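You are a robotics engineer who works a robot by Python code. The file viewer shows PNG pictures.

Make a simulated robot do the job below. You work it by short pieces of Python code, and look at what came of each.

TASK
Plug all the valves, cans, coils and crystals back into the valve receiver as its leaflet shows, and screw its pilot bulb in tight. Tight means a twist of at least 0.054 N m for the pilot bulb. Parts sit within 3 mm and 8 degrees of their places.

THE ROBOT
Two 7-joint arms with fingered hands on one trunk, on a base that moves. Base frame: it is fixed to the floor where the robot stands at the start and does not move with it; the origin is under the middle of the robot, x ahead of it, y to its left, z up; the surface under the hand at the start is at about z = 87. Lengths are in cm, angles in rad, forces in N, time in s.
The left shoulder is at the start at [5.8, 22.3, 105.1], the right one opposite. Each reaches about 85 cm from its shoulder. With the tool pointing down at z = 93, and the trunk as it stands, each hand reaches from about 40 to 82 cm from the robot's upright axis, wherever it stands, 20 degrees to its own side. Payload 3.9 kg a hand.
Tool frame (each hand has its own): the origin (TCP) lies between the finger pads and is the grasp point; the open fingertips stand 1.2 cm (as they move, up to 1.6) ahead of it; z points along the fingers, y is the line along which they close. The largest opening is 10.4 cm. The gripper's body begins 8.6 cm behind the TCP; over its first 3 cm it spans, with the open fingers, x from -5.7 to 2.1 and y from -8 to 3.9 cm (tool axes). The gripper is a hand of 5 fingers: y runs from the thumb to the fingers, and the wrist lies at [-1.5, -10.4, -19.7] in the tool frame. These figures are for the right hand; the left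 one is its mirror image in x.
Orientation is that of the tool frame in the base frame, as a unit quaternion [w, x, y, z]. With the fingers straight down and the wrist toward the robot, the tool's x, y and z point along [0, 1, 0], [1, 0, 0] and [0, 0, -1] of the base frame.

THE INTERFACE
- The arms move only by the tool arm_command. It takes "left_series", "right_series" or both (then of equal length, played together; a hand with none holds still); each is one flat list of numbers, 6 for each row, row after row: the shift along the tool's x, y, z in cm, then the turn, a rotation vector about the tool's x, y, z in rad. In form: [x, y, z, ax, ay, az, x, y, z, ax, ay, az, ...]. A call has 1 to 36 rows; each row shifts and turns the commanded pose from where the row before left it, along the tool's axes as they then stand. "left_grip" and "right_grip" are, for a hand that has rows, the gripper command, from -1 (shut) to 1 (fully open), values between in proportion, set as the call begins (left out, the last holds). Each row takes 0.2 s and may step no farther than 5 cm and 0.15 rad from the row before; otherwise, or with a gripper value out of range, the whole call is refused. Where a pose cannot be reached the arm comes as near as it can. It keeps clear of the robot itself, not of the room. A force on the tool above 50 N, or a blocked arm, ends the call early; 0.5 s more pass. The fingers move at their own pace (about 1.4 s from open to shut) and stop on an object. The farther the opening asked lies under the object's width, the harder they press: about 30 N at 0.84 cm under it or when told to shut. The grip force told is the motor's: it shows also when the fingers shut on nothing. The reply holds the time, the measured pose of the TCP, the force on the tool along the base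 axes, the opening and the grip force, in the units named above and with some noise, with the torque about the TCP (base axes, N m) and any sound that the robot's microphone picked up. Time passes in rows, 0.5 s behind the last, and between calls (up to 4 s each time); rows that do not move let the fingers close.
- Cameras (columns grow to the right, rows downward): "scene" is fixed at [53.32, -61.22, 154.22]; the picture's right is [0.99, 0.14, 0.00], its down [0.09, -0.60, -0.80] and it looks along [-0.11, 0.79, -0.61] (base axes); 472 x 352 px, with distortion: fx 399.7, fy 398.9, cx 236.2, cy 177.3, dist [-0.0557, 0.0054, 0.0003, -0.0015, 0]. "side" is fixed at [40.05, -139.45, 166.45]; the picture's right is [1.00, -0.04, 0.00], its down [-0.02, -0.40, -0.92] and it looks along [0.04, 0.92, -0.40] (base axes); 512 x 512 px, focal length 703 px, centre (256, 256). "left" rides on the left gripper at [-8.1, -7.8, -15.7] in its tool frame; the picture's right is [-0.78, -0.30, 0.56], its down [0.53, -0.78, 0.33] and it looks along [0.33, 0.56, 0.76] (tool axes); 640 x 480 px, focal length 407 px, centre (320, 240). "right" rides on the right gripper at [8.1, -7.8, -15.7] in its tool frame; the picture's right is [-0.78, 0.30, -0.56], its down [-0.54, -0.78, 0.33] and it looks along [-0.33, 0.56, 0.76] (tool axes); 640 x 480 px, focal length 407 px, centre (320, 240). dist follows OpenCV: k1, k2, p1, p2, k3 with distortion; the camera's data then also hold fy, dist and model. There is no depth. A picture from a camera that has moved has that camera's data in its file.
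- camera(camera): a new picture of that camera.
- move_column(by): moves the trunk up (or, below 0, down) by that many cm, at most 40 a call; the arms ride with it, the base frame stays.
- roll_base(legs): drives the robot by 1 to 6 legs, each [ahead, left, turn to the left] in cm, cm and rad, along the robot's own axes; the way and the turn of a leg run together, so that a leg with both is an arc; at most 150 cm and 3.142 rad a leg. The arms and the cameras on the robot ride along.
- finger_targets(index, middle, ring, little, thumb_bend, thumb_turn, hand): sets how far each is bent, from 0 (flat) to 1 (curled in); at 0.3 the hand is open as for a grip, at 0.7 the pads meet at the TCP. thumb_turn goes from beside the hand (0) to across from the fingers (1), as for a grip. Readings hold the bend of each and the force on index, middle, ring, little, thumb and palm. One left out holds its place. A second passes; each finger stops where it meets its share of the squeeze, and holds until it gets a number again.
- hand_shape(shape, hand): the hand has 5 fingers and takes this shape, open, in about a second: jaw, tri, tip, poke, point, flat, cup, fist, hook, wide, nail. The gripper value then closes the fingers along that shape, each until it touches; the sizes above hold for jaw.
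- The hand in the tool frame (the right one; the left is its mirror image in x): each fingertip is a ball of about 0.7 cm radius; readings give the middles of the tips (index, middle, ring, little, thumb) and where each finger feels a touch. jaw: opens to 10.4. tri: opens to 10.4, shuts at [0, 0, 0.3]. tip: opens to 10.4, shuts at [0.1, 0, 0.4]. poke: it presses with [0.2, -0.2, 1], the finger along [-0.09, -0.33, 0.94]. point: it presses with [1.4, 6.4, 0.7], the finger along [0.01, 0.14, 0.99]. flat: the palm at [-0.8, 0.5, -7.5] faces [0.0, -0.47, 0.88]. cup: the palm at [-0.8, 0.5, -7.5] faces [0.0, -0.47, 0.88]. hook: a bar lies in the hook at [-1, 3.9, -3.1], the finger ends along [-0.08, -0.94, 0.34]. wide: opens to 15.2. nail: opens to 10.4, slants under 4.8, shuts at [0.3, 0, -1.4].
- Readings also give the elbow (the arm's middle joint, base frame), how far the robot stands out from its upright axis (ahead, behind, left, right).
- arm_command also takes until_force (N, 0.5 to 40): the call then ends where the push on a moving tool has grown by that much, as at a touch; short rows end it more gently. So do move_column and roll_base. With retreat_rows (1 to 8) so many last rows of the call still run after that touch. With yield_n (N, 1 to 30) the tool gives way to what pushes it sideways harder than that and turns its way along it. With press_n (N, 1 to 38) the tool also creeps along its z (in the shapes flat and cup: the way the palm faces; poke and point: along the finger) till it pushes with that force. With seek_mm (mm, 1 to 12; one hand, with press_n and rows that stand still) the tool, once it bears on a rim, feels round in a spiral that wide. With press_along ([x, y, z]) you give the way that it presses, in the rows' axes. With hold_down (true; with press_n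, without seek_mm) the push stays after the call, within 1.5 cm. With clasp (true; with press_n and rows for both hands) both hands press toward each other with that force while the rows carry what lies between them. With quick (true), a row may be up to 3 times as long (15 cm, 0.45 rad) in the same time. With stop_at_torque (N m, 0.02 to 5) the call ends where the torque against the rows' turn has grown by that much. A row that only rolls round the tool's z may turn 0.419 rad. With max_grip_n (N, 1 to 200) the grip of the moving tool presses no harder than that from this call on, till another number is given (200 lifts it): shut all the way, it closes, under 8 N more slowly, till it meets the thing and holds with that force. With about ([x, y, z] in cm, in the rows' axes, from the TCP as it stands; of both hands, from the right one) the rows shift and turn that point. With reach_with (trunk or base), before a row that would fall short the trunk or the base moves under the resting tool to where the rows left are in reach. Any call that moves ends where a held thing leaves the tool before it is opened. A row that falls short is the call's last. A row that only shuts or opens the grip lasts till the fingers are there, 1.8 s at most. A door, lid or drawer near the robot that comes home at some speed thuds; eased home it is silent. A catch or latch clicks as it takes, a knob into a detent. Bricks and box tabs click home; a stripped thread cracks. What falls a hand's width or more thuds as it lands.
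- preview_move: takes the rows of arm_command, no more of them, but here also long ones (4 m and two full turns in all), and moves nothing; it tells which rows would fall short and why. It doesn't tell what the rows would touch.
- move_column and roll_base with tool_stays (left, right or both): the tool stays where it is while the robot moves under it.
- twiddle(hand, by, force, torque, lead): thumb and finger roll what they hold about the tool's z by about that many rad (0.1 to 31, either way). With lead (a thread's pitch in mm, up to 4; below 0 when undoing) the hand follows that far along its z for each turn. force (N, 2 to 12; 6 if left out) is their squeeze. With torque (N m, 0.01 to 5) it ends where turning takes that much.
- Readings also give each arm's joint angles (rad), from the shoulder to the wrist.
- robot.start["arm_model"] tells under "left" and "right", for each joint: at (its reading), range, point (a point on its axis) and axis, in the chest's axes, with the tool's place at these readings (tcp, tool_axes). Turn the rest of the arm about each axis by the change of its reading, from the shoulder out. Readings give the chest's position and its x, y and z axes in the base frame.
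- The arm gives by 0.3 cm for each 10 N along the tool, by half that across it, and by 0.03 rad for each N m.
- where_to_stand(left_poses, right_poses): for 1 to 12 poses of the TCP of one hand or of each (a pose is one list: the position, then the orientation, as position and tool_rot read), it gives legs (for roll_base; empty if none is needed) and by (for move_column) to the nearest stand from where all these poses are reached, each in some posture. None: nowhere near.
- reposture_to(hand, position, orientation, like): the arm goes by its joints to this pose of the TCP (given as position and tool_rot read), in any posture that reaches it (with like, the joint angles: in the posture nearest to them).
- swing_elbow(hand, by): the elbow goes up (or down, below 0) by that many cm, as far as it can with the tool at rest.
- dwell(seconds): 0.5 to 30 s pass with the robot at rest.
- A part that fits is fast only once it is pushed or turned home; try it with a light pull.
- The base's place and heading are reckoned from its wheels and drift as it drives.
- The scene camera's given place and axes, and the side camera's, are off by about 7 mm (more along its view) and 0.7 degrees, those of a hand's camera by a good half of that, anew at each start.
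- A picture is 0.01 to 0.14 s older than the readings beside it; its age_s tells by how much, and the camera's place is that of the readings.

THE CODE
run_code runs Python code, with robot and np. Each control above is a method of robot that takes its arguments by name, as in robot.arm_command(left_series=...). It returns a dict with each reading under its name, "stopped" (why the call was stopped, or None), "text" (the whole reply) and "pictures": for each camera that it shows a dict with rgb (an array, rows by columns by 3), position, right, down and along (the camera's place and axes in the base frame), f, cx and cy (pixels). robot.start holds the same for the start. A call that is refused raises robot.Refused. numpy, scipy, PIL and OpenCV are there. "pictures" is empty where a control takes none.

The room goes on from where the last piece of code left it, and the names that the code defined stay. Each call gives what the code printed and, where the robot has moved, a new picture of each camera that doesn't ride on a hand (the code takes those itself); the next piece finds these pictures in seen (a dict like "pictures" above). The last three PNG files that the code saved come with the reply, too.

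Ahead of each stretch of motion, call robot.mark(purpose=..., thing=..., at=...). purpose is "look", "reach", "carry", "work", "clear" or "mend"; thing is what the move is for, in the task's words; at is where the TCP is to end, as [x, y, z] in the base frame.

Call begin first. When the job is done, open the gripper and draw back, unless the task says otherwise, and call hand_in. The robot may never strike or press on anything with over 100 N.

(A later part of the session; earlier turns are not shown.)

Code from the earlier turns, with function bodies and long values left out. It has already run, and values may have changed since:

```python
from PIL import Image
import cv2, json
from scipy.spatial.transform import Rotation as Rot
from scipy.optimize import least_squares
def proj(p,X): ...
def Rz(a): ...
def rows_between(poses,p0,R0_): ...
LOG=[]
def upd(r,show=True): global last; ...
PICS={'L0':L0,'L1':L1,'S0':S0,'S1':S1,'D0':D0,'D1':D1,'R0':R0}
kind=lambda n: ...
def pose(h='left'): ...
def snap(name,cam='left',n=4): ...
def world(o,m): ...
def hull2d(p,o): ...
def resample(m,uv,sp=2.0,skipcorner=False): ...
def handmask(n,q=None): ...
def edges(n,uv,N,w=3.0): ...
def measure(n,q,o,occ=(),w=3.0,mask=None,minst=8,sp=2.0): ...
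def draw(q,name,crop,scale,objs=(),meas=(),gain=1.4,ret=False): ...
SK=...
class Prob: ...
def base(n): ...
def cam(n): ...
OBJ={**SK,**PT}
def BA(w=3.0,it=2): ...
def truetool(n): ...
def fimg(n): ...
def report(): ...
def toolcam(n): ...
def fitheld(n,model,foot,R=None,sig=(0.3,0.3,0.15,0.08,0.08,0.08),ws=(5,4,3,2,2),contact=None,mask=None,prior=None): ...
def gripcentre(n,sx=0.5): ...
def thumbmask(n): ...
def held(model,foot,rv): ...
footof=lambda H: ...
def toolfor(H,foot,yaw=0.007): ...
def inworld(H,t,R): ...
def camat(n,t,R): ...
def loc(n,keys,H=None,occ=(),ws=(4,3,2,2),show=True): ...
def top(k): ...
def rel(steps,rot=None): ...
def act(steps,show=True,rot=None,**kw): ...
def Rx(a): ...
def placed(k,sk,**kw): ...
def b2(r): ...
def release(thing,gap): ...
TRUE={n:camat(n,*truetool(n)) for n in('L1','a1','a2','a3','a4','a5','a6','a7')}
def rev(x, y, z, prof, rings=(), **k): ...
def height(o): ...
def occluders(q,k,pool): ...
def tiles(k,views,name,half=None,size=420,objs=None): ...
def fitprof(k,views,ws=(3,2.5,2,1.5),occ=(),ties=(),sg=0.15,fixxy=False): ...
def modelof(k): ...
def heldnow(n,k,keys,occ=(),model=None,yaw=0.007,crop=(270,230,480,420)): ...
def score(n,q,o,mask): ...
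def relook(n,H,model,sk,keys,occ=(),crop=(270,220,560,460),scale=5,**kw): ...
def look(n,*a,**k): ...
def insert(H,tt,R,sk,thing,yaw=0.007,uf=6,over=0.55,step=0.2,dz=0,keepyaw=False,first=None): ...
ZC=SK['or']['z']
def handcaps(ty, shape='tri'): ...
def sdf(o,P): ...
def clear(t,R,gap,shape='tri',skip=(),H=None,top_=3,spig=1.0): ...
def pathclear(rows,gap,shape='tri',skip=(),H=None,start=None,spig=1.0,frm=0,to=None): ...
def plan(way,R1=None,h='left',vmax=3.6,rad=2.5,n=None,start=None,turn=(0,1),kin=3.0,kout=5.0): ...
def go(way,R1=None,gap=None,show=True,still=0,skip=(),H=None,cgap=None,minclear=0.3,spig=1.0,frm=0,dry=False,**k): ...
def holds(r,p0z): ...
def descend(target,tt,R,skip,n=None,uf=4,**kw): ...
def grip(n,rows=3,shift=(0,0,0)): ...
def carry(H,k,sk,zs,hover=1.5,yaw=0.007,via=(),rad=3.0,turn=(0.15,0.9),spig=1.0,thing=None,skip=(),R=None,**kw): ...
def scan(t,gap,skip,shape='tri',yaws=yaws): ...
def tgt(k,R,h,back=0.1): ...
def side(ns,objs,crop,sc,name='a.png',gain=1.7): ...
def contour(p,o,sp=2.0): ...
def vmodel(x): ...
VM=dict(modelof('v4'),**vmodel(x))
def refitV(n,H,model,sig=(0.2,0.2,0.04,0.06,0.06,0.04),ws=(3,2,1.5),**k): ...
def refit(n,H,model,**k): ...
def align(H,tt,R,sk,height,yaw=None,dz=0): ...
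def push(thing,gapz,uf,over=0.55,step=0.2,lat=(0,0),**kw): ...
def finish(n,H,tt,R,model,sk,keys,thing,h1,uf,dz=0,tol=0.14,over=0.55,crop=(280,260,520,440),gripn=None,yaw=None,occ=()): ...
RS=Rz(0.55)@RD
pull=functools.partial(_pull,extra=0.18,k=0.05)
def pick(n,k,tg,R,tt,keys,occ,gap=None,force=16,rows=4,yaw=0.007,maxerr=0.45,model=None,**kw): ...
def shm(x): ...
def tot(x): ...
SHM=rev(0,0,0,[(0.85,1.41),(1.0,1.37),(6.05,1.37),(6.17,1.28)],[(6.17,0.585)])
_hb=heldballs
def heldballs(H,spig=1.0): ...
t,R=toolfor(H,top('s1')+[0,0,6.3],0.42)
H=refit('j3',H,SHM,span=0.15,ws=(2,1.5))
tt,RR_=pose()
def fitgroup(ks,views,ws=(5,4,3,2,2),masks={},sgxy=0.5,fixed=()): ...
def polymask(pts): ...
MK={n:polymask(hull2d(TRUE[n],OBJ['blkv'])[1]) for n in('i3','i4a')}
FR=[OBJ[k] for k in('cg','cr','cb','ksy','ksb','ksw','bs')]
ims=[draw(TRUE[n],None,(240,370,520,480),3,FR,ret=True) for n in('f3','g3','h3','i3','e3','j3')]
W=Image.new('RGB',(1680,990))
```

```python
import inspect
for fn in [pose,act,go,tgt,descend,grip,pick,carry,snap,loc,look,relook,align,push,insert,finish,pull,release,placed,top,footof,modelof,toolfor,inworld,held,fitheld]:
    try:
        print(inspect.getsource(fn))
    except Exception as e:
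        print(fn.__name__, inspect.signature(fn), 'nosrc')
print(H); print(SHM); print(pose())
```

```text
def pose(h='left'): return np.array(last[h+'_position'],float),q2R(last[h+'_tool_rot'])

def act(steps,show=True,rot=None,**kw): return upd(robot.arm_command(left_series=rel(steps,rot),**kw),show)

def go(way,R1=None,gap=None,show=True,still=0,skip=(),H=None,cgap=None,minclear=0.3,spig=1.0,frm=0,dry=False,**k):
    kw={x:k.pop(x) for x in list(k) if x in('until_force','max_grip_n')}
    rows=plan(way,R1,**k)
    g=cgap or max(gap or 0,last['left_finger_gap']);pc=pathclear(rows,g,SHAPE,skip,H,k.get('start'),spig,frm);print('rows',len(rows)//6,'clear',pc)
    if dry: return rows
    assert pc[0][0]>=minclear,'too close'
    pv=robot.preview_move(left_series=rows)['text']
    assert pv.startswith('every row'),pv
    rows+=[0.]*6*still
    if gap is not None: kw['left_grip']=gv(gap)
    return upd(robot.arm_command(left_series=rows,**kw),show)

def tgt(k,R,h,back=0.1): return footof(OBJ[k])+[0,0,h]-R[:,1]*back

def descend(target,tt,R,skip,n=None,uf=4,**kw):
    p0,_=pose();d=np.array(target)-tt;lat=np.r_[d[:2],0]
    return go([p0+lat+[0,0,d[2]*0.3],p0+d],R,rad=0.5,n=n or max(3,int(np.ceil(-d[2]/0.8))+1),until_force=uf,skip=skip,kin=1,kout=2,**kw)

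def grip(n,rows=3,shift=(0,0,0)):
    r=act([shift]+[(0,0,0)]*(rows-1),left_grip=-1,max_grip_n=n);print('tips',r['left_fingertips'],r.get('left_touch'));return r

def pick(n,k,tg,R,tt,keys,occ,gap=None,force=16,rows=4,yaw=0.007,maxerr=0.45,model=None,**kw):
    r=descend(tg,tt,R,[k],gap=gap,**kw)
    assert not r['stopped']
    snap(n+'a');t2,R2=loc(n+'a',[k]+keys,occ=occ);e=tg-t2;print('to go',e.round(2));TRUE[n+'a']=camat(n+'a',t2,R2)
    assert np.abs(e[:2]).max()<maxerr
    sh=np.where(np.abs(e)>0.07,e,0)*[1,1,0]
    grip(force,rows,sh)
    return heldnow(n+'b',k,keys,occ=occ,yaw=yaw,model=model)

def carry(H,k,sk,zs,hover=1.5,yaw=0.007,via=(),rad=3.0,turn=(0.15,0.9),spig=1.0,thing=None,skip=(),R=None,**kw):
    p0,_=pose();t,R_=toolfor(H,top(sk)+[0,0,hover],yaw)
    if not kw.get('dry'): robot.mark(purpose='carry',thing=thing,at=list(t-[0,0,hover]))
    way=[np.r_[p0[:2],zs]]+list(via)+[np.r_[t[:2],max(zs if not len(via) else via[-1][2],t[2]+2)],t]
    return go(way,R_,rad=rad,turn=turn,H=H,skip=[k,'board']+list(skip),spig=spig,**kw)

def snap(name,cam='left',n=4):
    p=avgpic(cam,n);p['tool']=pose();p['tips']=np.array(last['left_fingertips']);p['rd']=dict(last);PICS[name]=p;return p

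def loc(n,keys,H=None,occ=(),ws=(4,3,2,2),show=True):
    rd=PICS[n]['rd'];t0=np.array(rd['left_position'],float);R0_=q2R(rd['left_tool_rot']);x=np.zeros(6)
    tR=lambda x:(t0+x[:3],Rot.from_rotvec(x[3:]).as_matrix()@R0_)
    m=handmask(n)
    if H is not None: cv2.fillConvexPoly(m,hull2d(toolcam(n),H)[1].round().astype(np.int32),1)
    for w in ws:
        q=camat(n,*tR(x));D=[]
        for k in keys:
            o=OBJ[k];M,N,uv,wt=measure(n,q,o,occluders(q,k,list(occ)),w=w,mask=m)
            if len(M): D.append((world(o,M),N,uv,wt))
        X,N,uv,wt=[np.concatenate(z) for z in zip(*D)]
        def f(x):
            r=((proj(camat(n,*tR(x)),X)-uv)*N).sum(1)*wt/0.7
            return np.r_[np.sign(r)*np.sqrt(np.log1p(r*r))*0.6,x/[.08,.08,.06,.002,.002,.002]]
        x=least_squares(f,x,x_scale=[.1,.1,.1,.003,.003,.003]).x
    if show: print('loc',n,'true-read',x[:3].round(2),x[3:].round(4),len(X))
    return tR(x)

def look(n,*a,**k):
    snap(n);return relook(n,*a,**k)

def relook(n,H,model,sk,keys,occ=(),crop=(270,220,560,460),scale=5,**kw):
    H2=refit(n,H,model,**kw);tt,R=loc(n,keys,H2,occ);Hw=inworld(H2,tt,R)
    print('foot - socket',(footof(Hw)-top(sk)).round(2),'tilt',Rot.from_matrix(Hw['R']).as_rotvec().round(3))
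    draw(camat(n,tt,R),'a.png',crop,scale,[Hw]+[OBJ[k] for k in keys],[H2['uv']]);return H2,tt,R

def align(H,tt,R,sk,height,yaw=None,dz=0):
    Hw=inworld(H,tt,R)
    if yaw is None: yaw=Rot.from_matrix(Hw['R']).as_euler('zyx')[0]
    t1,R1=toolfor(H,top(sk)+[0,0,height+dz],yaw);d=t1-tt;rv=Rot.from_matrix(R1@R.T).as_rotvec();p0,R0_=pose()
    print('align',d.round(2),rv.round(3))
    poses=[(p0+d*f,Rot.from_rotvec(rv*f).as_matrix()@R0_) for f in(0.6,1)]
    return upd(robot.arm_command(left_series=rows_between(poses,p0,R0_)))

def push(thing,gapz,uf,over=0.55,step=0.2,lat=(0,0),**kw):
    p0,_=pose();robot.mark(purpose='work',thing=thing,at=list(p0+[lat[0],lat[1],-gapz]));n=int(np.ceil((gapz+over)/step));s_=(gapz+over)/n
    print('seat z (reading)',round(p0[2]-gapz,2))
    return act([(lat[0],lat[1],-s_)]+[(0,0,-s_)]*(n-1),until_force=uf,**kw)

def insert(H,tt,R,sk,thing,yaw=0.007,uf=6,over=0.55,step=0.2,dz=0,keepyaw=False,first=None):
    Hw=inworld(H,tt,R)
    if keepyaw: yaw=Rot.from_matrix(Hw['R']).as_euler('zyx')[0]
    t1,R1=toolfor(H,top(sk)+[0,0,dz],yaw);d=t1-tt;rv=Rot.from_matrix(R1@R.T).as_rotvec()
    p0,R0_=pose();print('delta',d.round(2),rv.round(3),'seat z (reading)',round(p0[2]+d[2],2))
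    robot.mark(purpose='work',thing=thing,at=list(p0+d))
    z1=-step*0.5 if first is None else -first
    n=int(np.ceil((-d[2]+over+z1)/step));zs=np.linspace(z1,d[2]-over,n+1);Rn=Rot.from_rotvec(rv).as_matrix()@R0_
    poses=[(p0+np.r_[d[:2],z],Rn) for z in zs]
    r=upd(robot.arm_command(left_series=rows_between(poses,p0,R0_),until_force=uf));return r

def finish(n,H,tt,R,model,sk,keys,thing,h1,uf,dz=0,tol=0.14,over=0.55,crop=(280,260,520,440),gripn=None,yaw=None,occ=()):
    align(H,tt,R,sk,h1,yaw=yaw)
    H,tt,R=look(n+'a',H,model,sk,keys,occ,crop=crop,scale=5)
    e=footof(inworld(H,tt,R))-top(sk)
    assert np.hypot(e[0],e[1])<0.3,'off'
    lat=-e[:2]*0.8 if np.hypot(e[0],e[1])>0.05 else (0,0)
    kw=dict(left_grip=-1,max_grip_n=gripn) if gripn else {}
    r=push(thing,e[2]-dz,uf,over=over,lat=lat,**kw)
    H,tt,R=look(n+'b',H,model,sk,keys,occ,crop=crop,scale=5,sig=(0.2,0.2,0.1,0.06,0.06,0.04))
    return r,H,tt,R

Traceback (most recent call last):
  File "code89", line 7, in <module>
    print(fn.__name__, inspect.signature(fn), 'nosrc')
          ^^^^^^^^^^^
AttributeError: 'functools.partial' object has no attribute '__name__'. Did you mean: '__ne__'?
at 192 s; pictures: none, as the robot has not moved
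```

```python
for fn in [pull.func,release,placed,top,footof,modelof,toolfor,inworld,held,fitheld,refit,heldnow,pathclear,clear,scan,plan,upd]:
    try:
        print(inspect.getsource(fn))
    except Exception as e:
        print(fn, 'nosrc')
print({k:v for k,v in H.items() if k!='uv'}); print(SHM); print(pose())
H,tt,R=relook('j3',H,SHM,'s1',['cg','cr','v3','w1','sq1','sq2'],['ifA','ifB','v4'],span=0.15,ws=(2,1.5))
```

```text
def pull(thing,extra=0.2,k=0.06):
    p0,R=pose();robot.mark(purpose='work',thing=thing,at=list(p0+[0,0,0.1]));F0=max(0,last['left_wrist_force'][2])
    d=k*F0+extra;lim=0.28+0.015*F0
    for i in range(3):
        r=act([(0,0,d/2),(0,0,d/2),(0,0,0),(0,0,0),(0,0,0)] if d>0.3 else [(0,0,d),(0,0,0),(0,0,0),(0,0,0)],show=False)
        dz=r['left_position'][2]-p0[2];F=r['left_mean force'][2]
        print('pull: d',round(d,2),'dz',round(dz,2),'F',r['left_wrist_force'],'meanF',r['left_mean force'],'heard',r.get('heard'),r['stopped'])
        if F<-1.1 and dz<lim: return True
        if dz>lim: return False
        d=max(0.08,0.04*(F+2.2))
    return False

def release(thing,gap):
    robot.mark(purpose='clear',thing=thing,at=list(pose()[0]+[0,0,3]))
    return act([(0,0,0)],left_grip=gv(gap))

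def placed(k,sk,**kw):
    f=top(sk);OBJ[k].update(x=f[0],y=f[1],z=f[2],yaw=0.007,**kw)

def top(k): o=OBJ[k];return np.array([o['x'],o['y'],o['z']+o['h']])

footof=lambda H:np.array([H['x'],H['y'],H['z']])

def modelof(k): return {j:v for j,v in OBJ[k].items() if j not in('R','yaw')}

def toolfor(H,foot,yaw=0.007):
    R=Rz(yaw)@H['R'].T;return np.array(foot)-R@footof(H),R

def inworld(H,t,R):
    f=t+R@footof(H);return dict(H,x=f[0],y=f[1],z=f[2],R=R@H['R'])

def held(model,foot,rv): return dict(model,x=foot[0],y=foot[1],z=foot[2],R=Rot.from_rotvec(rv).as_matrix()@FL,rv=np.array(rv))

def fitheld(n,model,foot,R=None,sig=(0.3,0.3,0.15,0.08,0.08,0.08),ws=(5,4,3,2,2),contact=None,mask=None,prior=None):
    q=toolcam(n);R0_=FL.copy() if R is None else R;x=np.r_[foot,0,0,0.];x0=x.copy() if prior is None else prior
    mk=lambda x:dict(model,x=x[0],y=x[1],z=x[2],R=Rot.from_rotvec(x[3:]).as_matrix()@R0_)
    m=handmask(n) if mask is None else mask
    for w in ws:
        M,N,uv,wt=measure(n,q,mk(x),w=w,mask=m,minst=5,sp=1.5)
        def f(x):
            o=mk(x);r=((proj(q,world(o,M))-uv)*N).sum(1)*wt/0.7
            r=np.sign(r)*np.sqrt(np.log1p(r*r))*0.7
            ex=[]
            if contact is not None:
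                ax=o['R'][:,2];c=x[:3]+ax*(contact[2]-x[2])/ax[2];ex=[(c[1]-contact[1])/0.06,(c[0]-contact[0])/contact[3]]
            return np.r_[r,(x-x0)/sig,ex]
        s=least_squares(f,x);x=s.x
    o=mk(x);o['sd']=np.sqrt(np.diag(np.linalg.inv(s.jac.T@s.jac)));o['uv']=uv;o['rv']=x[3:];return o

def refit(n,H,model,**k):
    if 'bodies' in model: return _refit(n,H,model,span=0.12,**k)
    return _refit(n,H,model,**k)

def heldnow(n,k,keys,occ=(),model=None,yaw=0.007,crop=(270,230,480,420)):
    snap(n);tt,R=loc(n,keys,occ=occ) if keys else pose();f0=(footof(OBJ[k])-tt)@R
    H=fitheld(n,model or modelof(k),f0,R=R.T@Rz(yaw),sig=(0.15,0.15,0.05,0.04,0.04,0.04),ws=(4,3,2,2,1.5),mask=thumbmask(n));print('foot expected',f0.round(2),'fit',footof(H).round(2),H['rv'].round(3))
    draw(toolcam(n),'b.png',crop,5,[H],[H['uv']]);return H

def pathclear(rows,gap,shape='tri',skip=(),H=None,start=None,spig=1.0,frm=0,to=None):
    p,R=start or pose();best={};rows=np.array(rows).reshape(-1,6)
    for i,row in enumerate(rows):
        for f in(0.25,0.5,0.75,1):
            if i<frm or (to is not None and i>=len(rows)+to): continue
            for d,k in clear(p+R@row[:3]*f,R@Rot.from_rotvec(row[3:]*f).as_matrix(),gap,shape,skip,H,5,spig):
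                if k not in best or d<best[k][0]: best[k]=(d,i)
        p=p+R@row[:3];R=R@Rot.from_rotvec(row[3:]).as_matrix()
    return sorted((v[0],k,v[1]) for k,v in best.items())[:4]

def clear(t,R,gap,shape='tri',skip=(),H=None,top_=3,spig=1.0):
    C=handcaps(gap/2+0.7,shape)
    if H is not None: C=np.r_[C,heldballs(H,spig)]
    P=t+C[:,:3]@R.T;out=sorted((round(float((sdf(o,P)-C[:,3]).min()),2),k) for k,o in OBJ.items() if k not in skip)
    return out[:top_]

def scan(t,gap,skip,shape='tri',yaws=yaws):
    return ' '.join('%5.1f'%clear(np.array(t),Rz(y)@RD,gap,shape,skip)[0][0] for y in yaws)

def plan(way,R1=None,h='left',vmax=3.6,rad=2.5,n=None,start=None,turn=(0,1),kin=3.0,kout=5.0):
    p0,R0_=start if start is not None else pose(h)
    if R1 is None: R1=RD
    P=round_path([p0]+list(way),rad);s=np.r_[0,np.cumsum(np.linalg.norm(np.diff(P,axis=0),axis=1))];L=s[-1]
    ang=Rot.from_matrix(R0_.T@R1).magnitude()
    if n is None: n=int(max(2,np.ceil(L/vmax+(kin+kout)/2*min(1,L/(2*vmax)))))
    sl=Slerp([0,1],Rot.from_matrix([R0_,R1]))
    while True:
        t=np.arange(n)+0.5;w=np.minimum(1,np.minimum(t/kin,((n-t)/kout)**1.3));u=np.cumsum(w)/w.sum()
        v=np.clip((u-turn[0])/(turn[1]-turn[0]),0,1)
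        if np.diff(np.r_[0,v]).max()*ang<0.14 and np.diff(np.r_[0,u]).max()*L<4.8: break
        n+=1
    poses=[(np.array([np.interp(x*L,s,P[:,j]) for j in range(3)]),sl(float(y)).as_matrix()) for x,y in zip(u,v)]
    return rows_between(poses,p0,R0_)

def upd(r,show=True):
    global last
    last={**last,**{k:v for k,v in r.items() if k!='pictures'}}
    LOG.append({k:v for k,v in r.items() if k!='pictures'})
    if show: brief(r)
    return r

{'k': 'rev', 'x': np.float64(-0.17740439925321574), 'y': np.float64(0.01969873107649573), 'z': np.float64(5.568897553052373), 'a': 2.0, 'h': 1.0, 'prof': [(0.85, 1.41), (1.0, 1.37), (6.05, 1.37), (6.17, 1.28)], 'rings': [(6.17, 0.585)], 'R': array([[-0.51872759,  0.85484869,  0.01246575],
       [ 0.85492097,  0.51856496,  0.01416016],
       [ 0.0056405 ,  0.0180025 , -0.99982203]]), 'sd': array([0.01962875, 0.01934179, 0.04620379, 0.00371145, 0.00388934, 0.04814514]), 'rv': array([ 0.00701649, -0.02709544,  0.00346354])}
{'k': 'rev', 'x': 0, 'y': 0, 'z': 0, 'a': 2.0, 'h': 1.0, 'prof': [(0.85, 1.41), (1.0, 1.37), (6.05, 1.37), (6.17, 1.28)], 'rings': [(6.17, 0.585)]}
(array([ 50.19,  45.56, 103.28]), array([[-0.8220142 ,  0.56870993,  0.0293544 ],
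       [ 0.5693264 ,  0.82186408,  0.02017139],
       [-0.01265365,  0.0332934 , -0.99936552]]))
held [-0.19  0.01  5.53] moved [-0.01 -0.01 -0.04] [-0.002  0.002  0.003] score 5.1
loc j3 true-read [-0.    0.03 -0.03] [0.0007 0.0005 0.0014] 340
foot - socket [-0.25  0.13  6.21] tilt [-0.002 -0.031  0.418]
at 192 s; pictures: a.png
```

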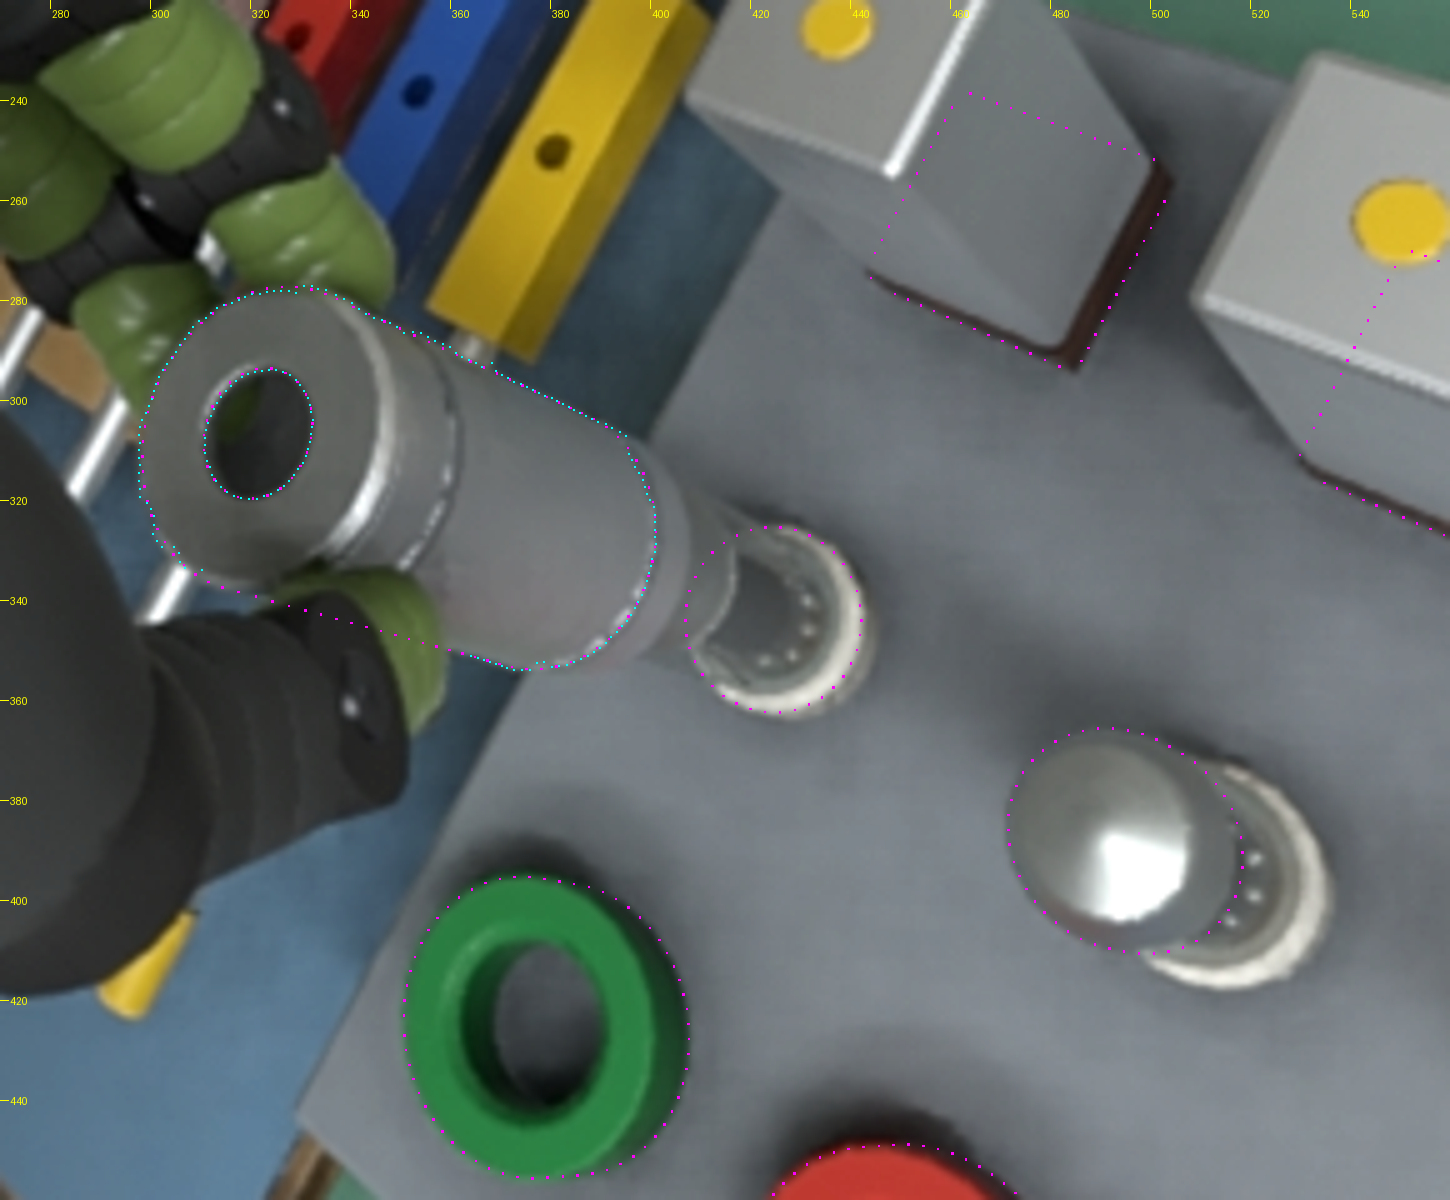

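```python
q=toolcam('j3')
from PIL import Image
im=PICS['j3']['rgb'].astype(float)
x0,y0,x1,y1=290,265,460,375;s=8
c=im[y0:y1,x0:x1];c=np.clip((c-70)*3.0,0,255).astype(np.uint8)
c=cv2.resize(c,None,fx=s,fy=s,interpolation=cv2.INTER_CUBIC)
a=np.linspace(0,2*np.pi,60,endpoint=False)
for z,r,col in [(0,1.37,(255,0,0)),(0.85,1.41,(0,255,0)),(5.1,1.39,(0,255,255))]:
    uv=proj(q,world(H,np.c_[r*np.cos(a),r*np.sin(a),np.full_like(a,z)]))
    for u,v in uv: cv2.circle(c,(int((u-x0+0.5)*s),int((v-y0+0.5)*s)),1,col,-1)
Image.fromarray(c).save('a.png')
print({k:OBJ[k] for k in ['s1','w1','v4']})
```

```text
{'s1': {'k': 'rev', 'x': np.float64(50.75695349739683), 'y': np.float64(45.478843700321754), 'z': np.float64(91.51068978529247), 'a': 0.1, 'h': 0.01}, 'w1': {'k': 'rev', 'x': np.float64(50.75695349739683), 'y': np.float64(45.478843700321754), 'z': np.float64(91.52068978529248), 'a': np.float64(2.3947033402799955), 'h': np.float64(0.6750178450598479), 'yaw': np.float64(3.955341757102804e-11), 'prof': [(1, 1), (0.99, 1)]}, 'v4': {'k': 'rev', 'x': np.float64(50.75695349739683), 'y': np.float64(45.478843700321754), 'z': np.float64(92.41570763035232), 'a': 2.0, 'h': 1.0, 'prof': [(0, 1.055), (3.9, 1.05), (4.48, 0.83), (4.8, 0.05)], 'rings': [], 'yaw': 0.007, 'bodies': [[(np.float64(3.425), np.float64(1.022)), (np.float64(4.010000000000001), np.float64(1.022)), (np.float64(4.430000000000001), np.float64(0.818))], [(np.float64(0.5599999999999999), np.float64(0.594)), (3.2, np.float64(0.594))]]}}
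at 192 s; pictures: a.png
```

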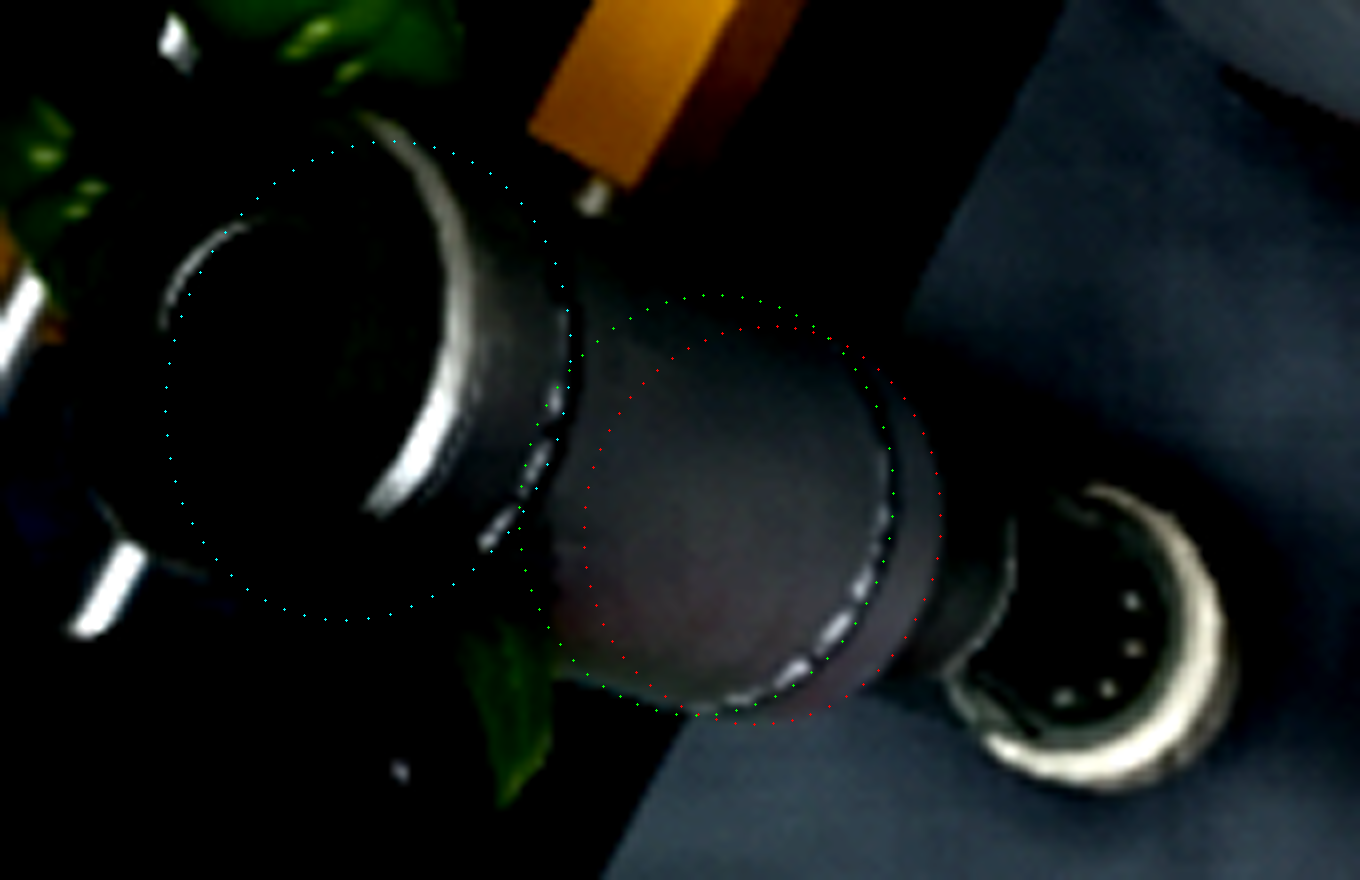

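```python
def lower(H,tt,R,sk,h_al,h_end,uf=3,step=0.7,yaw=None):
    Hw=inworld(H,tt,R)
    if yaw is None: yaw=Rot.from_matrix(Hw['R']).as_euler('zyx')[0]
    t1,R1=toolfor(H,top(sk)+[0,0,h_al],yaw);d=t1-tt;rv=Rot.from_matrix(R1@R.T).as_rotvec();p0,R0_=pose()
    print('align',d.round(2),rv.round(3))
    Rn=Rot.from_rotvec(rv).as_matrix()@R0_
    poses=[(p0+d*[f,f,g],Rot.from_rotvec(rv*f).as_matrix()@R0_) for f,g in((0.6,0.3),(1,0.65),(1,1))]
    n=int(np.ceil((h_al-h_end)/step))+1;w=np.minimum(1,np.minimum((np.arange(n)+1)/1.7,(n-np.arange(n))/1.7));u=np.cumsum(w)/w.sum()
    poses+=[(p0+d-[0,0,(h_al-h_end)*x],Rn) for x in u]
    return upd(robot.arm_command(left_series=rows_between(poses,p0,R0_),until_force=uf))
robot.mark(purpose='carry',thing='shield can',at=[50.6,45.4,97.1])
r=lower(H,tt,R,'s1',5.6,1.2)
KS1=['cg','cr','v3','sq1','sq2']
H,tt,R=look('j4',H,SHM,'s1',KS1+['w1'],['ifA','ifB','v4'],span=0.15,ws=(2,1.5))
```

```text
align [ 0.42 -0.1  -0.6 ] [-0.004  0.031  0.   ]
t 194.4 pos [50.81, 45.27, 98.09] rot [ 0.013 -0.004  0.968] F [-0.9, 0.9, 0.5] meanF None M [0.01, 0.03, -0.02] gap 1.93 grip 12.3 ff [5.0, 6.2, 0.1, 0.0, 10.9, 0.0] | heard: None | stop: None
held [-0.09  0.    5.49] moved [ 0.1  -0.   -0.04] [-0.004  0.034 -0.002] score 5.14
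loc j4 true-read [-0.2   0.13 -0.12] [ 0.0023  0.0039 -0.0006] 315
foot - socket [-0.1  -0.04  0.96] tilt [0.028 0.025 0.421]
at 194 s; pictures: scene, side, a.png
```

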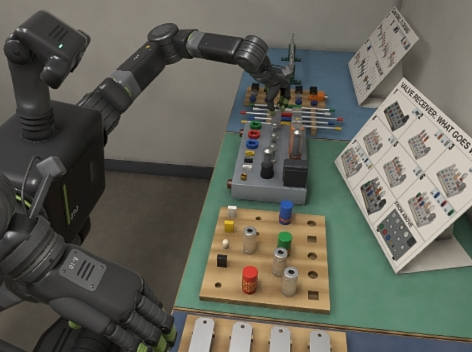

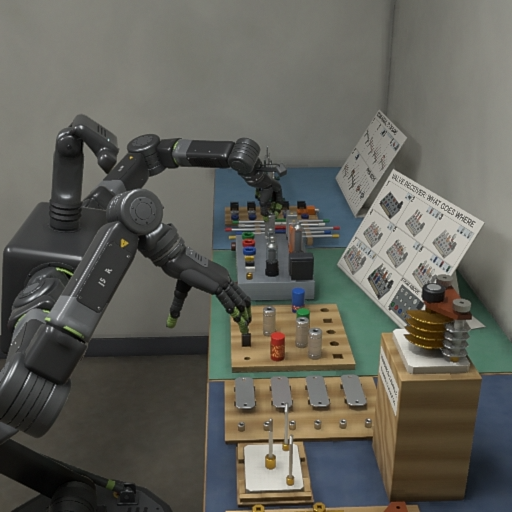

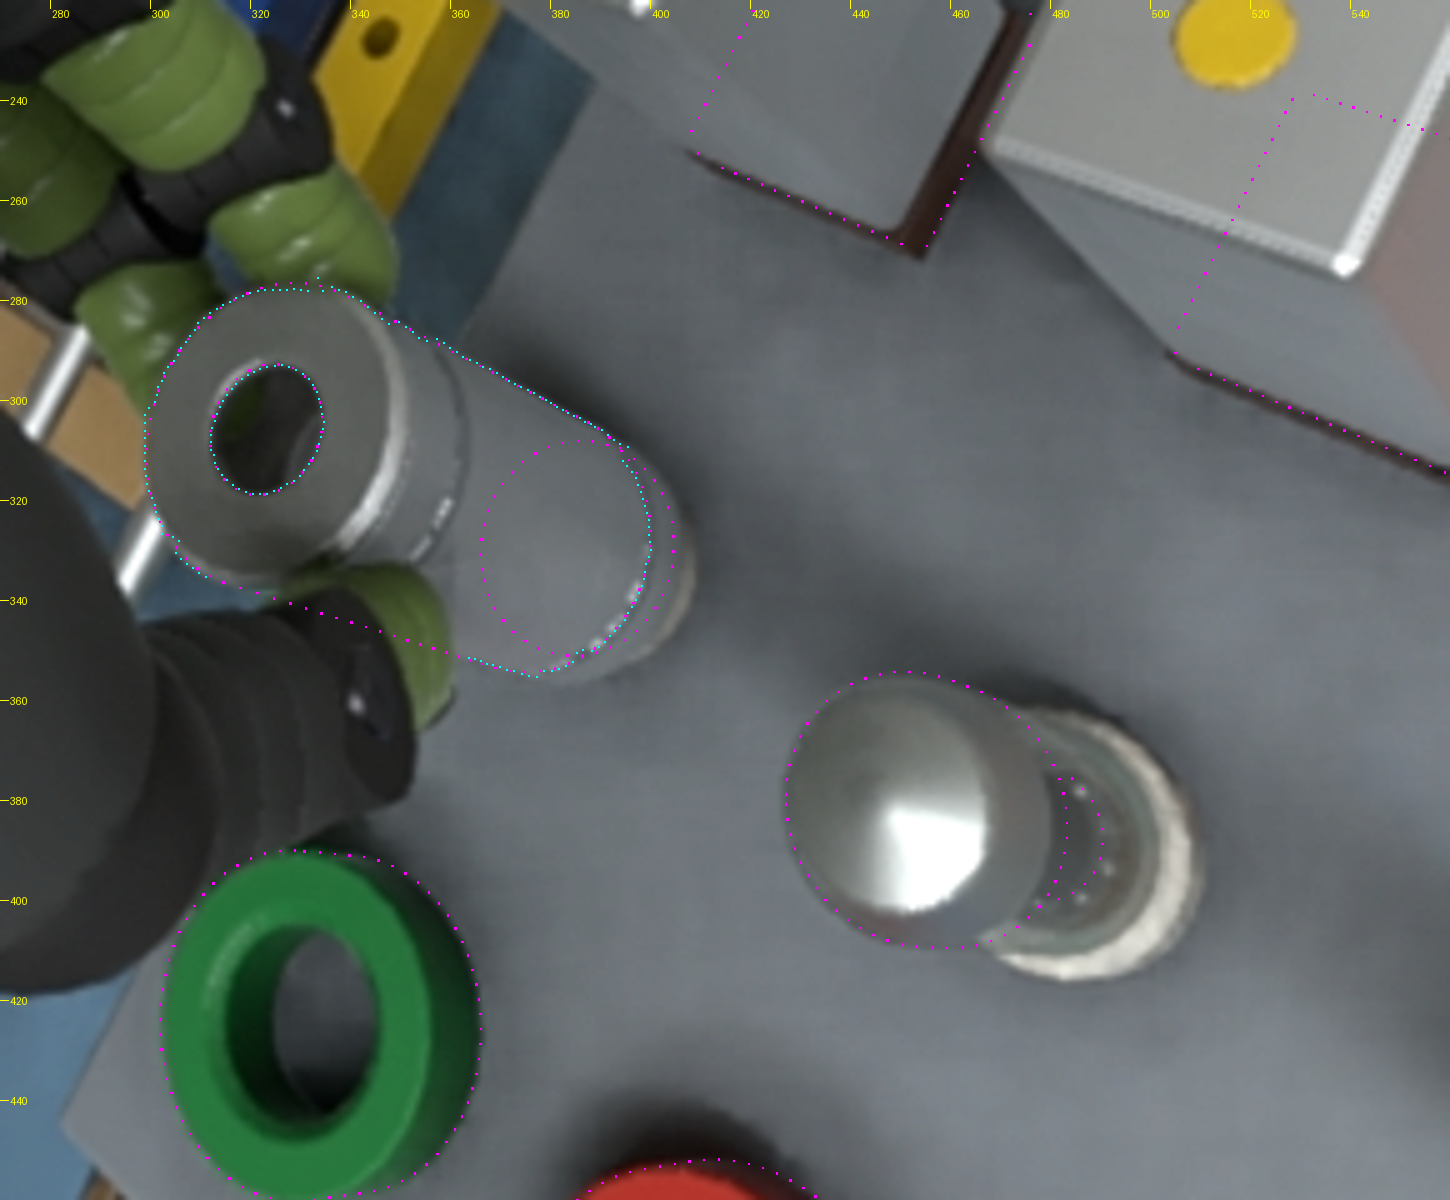

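```python
H,tt,R=relook('j4',H,SHM,'s1',['cg','cr','v3','sq1'],['ifA','ifB','v4'],span=0.1,ws=(2,1.5),crop=(250,180,600,480),scale=4)
print(pose()[0], LOG[-1].get('left_wrist_force'))
print(LOG[-1]['text'][:1500])
```

```text
held [-0.1  -0.    5.46] moved [-0.01 -0.01 -0.03] [-0.001  0.001  0.001] score 5.15
loc j4 true-read [-0.15  0.08  0.03] [0.0021 0.0017 0.    ] 243
foot - socket [-0.04 -0.1   1.14] tilt [0.029 0.023 0.421]
[50.81 45.27 98.09] [-0.9, 0.9, 0.5]
clock: 194.4
left_position: [50.81, 45.27, 98.09]
left_tool_rot: [-0.003, 0.297, 0.955, 0.006]
left_wrist_force: [-0.9, 0.9, 0.5]
left_moment: [0.01, 0.03, -0.02]
left_finger_gap: 1.93
left_grasp_force: 12.3
left_shape: tri
left_bend: [0.62, 0.64, 1.0, 1.0, 0.63, 1.0]
left_finger forces: [5.0, 6.2, 0.1, 0.0, 10.9, 0.0]
left_fingertips: [[-0.9, 1.88, 0.35], [0.83, 1.49, 0.31], [2.48, -0.39, -6.6], [3.76, -0.44, -7.08], [0.03, -1.64, 0.24]]
left_touch: [[-0.86, 1.31, 0.36], [0.54, 1.08, 0.45], -, -, [-0.06, -1.28, 0.24]]
left_joint angles: [2.47, 1.166, -2.094, 1.789, 1.211, -1.635, 1.471]
left_elbow: [17.4, 51.46, 114.17]
right_position: [35.8, -36.82, 110.31]
right_tool_rot: [-0.001, 0.708, 0.706, 0.0]
right_wrist_force: [-0.2, -1.0, 0.3]
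right_moment: [-0.02, 0.01, 0.02]
right_finger_gap: 10.38
right_grasp_force: 0.0
right_shape: jaw
right_bend: [0.3, 0.3, 0.3, 0.3, 0.3, 0.97]
right_finger forces: [0.0, 0.0, 0.1, 0.1, 0.0, 0.1]
right_fingertips: [[0.59, 5.88, 0.29], [-1.13, 5.92, 0.33], [-2.79, 5.98, 0.06], [-4.33, 5.64, -1.89], [0.0, -5.9, 0.19]]
right_joint angles: [2.204, 1.435, -1.103, 2.08, 1.696, -1.838, 0.658]
right_elbow: [11.21, -54.35, 109.0]
left joints allow a turn about the tool's z of: [2.967, -1.571]
trunk travel left (down, up): [-17.7, 21.4]
robot x, y, heading: [0.04, -0.21, -0.001]
stands out: [55.0, 42.4, 59.1, 61.4]
chest position: [1.81, 0.04, 105.85]
chest axes: [[0.9863, 0.0, -0.1648], [0.0, 1.0, -0.0001], [0.1648, 0.0001, 0.9863]]
at 194 s; pictures: a.png
```

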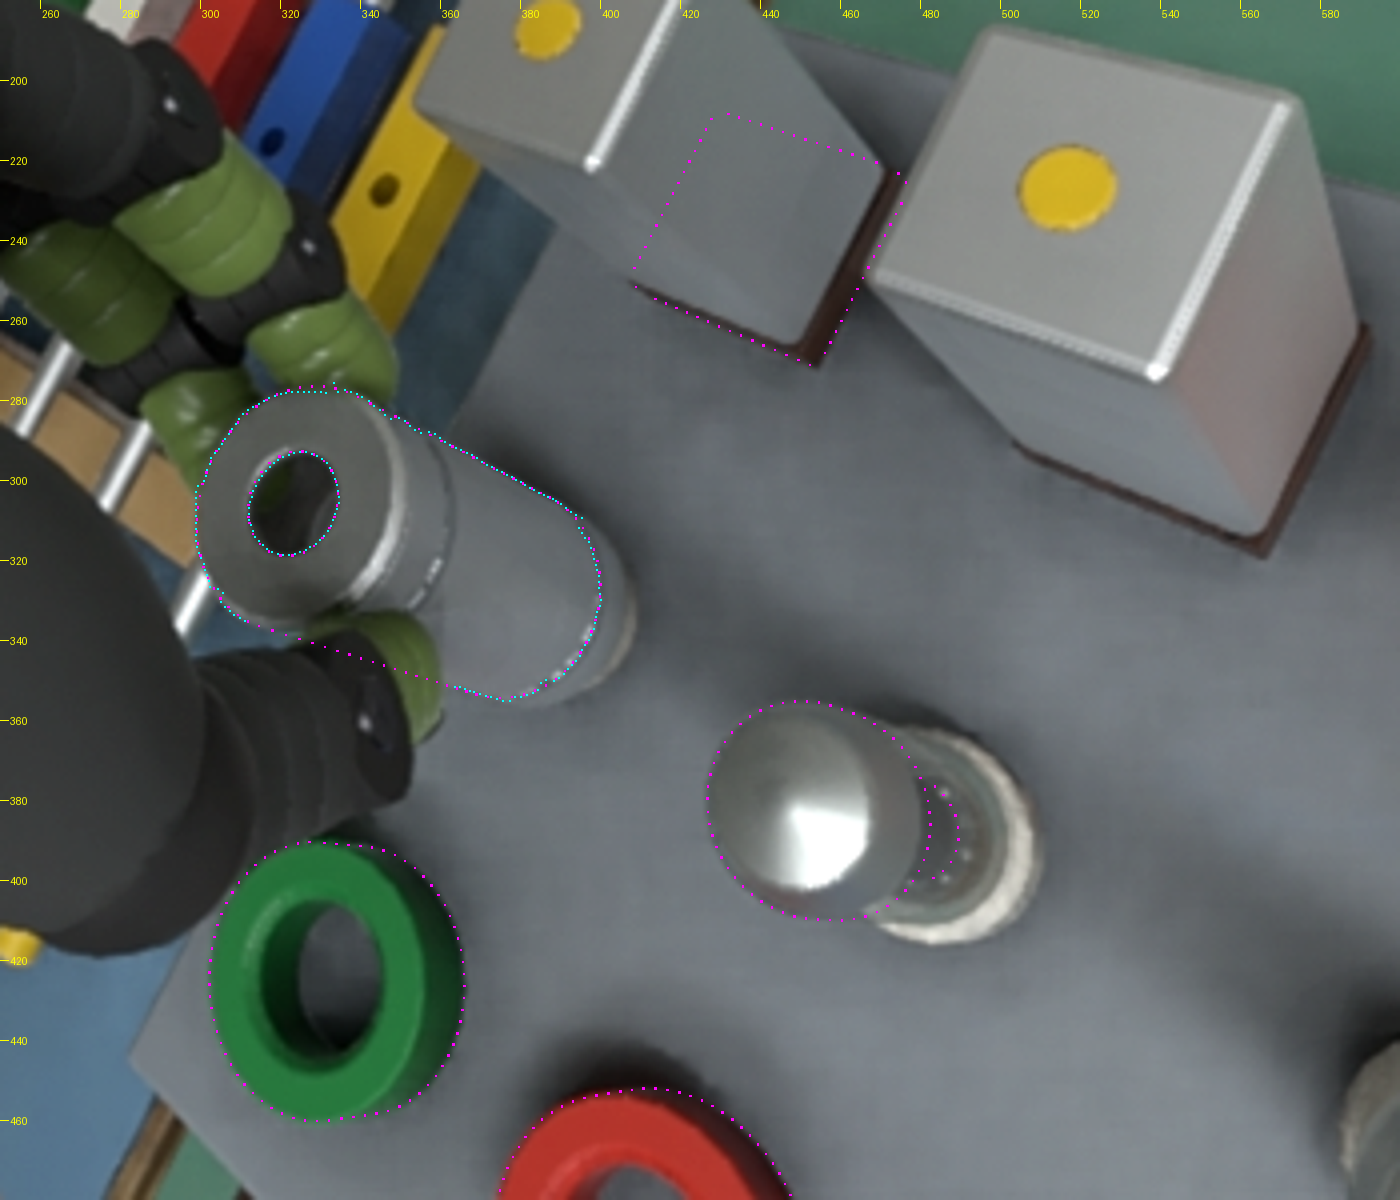

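```python
r=push('shield can',1.14,11,over=0.8,lat=(-0.03,0.15))
H,tt,R=look('j5',H,SHM,'s1',['cg','cr','v3','sq1'],['ifA','ifB','v4'],span=0.12,ws=(2,1.5),crop=(250,180,600,480),scale=4,sig=(0.2,0.2,0.15,0.06,0.06,0.04))
```

```text
seat z (reading) 96.95
t 196.7 pos [50.57, 45.49, 96.87] rot [ 0.013 -0.013  0.965] F [-0.8, 2.5, 9.3] meanF None M [0.05, -0.02, 0.02] gap 1.97 grip 11.9 ff [6.3, 7.7, 0.0, 0.0, 12.0, 0.1] | heard: snap | stop: None
held [-0.19 -0.01  5.32] moved [-0.1  -0.01 -0.14] [-0.001 -0.013  0.   ] score 5.1
loc j5 true-read [0.03 0.03 0.06] [0.0022 0.0013 0.0011] 264
foot - socket [0.02 0.02 0.09] tilt [0.023 0.004 0.419]
at 197 s; pictures: scene, side, a.png
```

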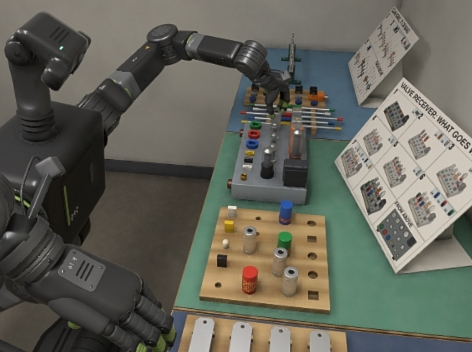

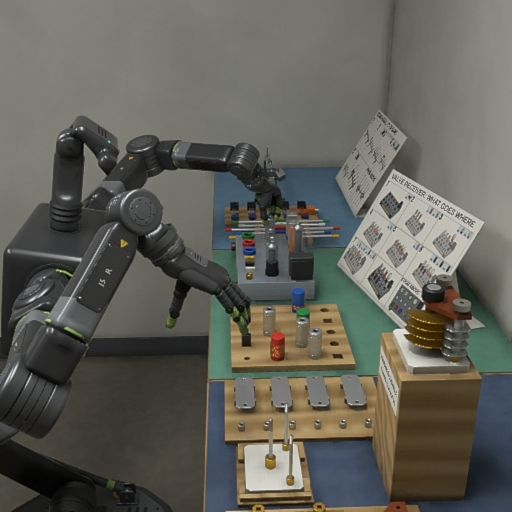

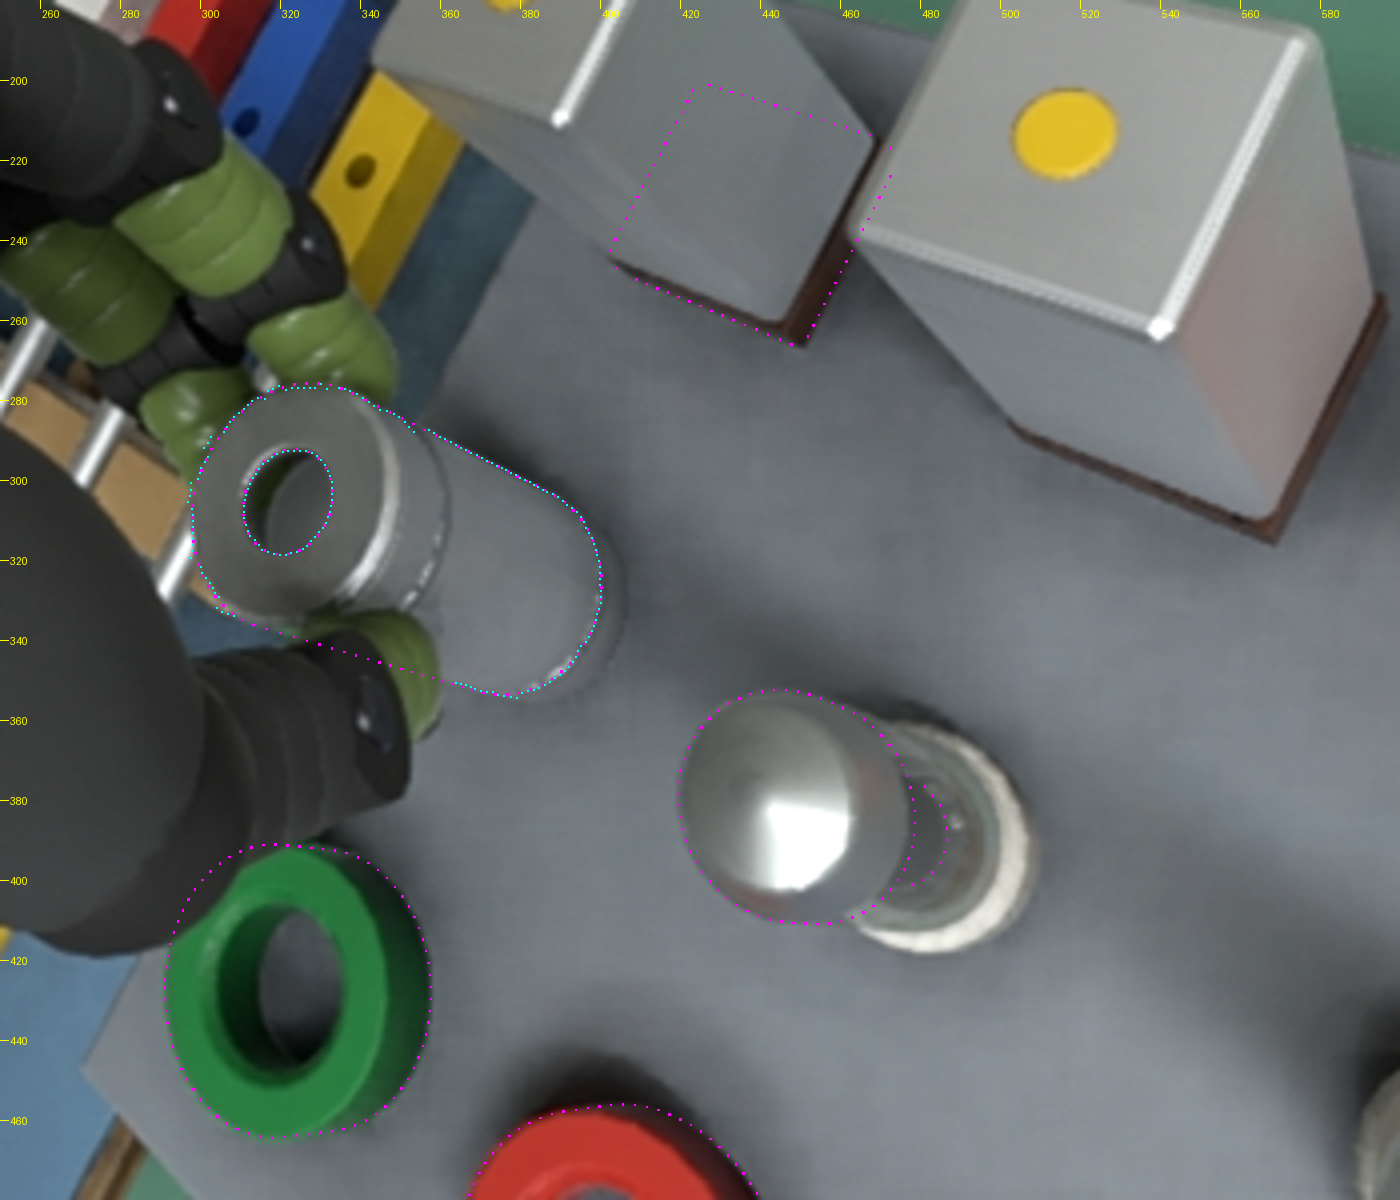

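```python
ok=pull('shield can');print(ok)
if ok:
    release('shield can',3.7);placed('sh4','s1')
    print({k:{j:(round(v,2) if isinstance(v,float) else v) for j,v in OBJ[k].items()} for k in ['sh1','sh2','sh3','sh4']})
    print(list(OBJ))
```

```text
pull: d 0.65 dz 0.11 F [-1.0, -0.1, 1.1] meanF [-1.34, 0.85, 0.56] heard None None
pull: d 0.11 dz 0.14 F [-1.5, 0.8, -2.5] meanF [-1.19, 0.07, -1.76] heard None None
True
t 200.2 pos [50.74, 45.58, 97.15] rot [ 0.015 -0.003  0.963] F [-0.1, -0.6, 0.0] meanF [-0.47, -0.14, -0.57] M [0.02, -0.03, -0.02] gap 3.82 grip 0.1 ff [0.0, 0.0, 0.0, 0.0, 0.0, 0.1] | heard: None | stop: None
{'sh1': {'k': 'rev', 'x': np.float64(57.1), 'y': np.float64(-11.4), 'z': np.float64(87.48), 'a': 2.0, 'h': 1.0, 'prof': [(0, 1.36), (6.05, 1.36), (6.17, 1.27)], 'rings': [(6.17, 0.585)], 'only': True}, 'sh2': {'k': 'rev', 'x': np.float64(54.83), 'y': np.float64(-6.64), 'z': np.float64(87.48), 'a': 2.0, 'h': 1.0, 'prof': [(0, 1.36), (6.05, 1.36), (6.17, 1.27)], 'rings': [(6.17, 0.585)], 'only': True}, 'sh3': {'k': 'rev', 'x': np.float64(48.03), 'y': np.float64(-1.38), 'z': np.float64(87.48), 'a': 2.0, 'h': 1.0, 'prof': [(0, 1.36), (6.05, 1.36), (6.17, 1.27)], 'rings': [(6.17, 0.585)], 'only': True}, 'sh4': {'k': 'rev', 'x': np.float64(50.76), 'y': np.float64(45.48), 'z': np.float64(91.52), 'a': 2.0, 'h': 1.0, 'prof': [(0, 1.36), (6.05, 1.36), (6.17, 1.27)], 'rings': [(6.17, 0.585)], 'only': True, 'yaw': 0.01}}
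['sq1', 'sq2', 'or', 'br', 'blk', 'w4', 'w3', 'w2', 'w1', 'ifA', 'ifB', 'orange', 'green', 'red', 'blue', 'sh1', 'sh2', 'sh3', 'sh4', 'blkv', 'rect', 'v1', 'v2', 'v3', 'v4', 'kblk', 'kyel', 'kwh', 'bulb', 'trafo', 'chassis', 'board', 's1', 's2', 's3', 's4', 'cg', 'cr', 'cb', 'bs', 'ksy', 'ksb', 'ksw']
at 200 s; pictures: scene, side
```

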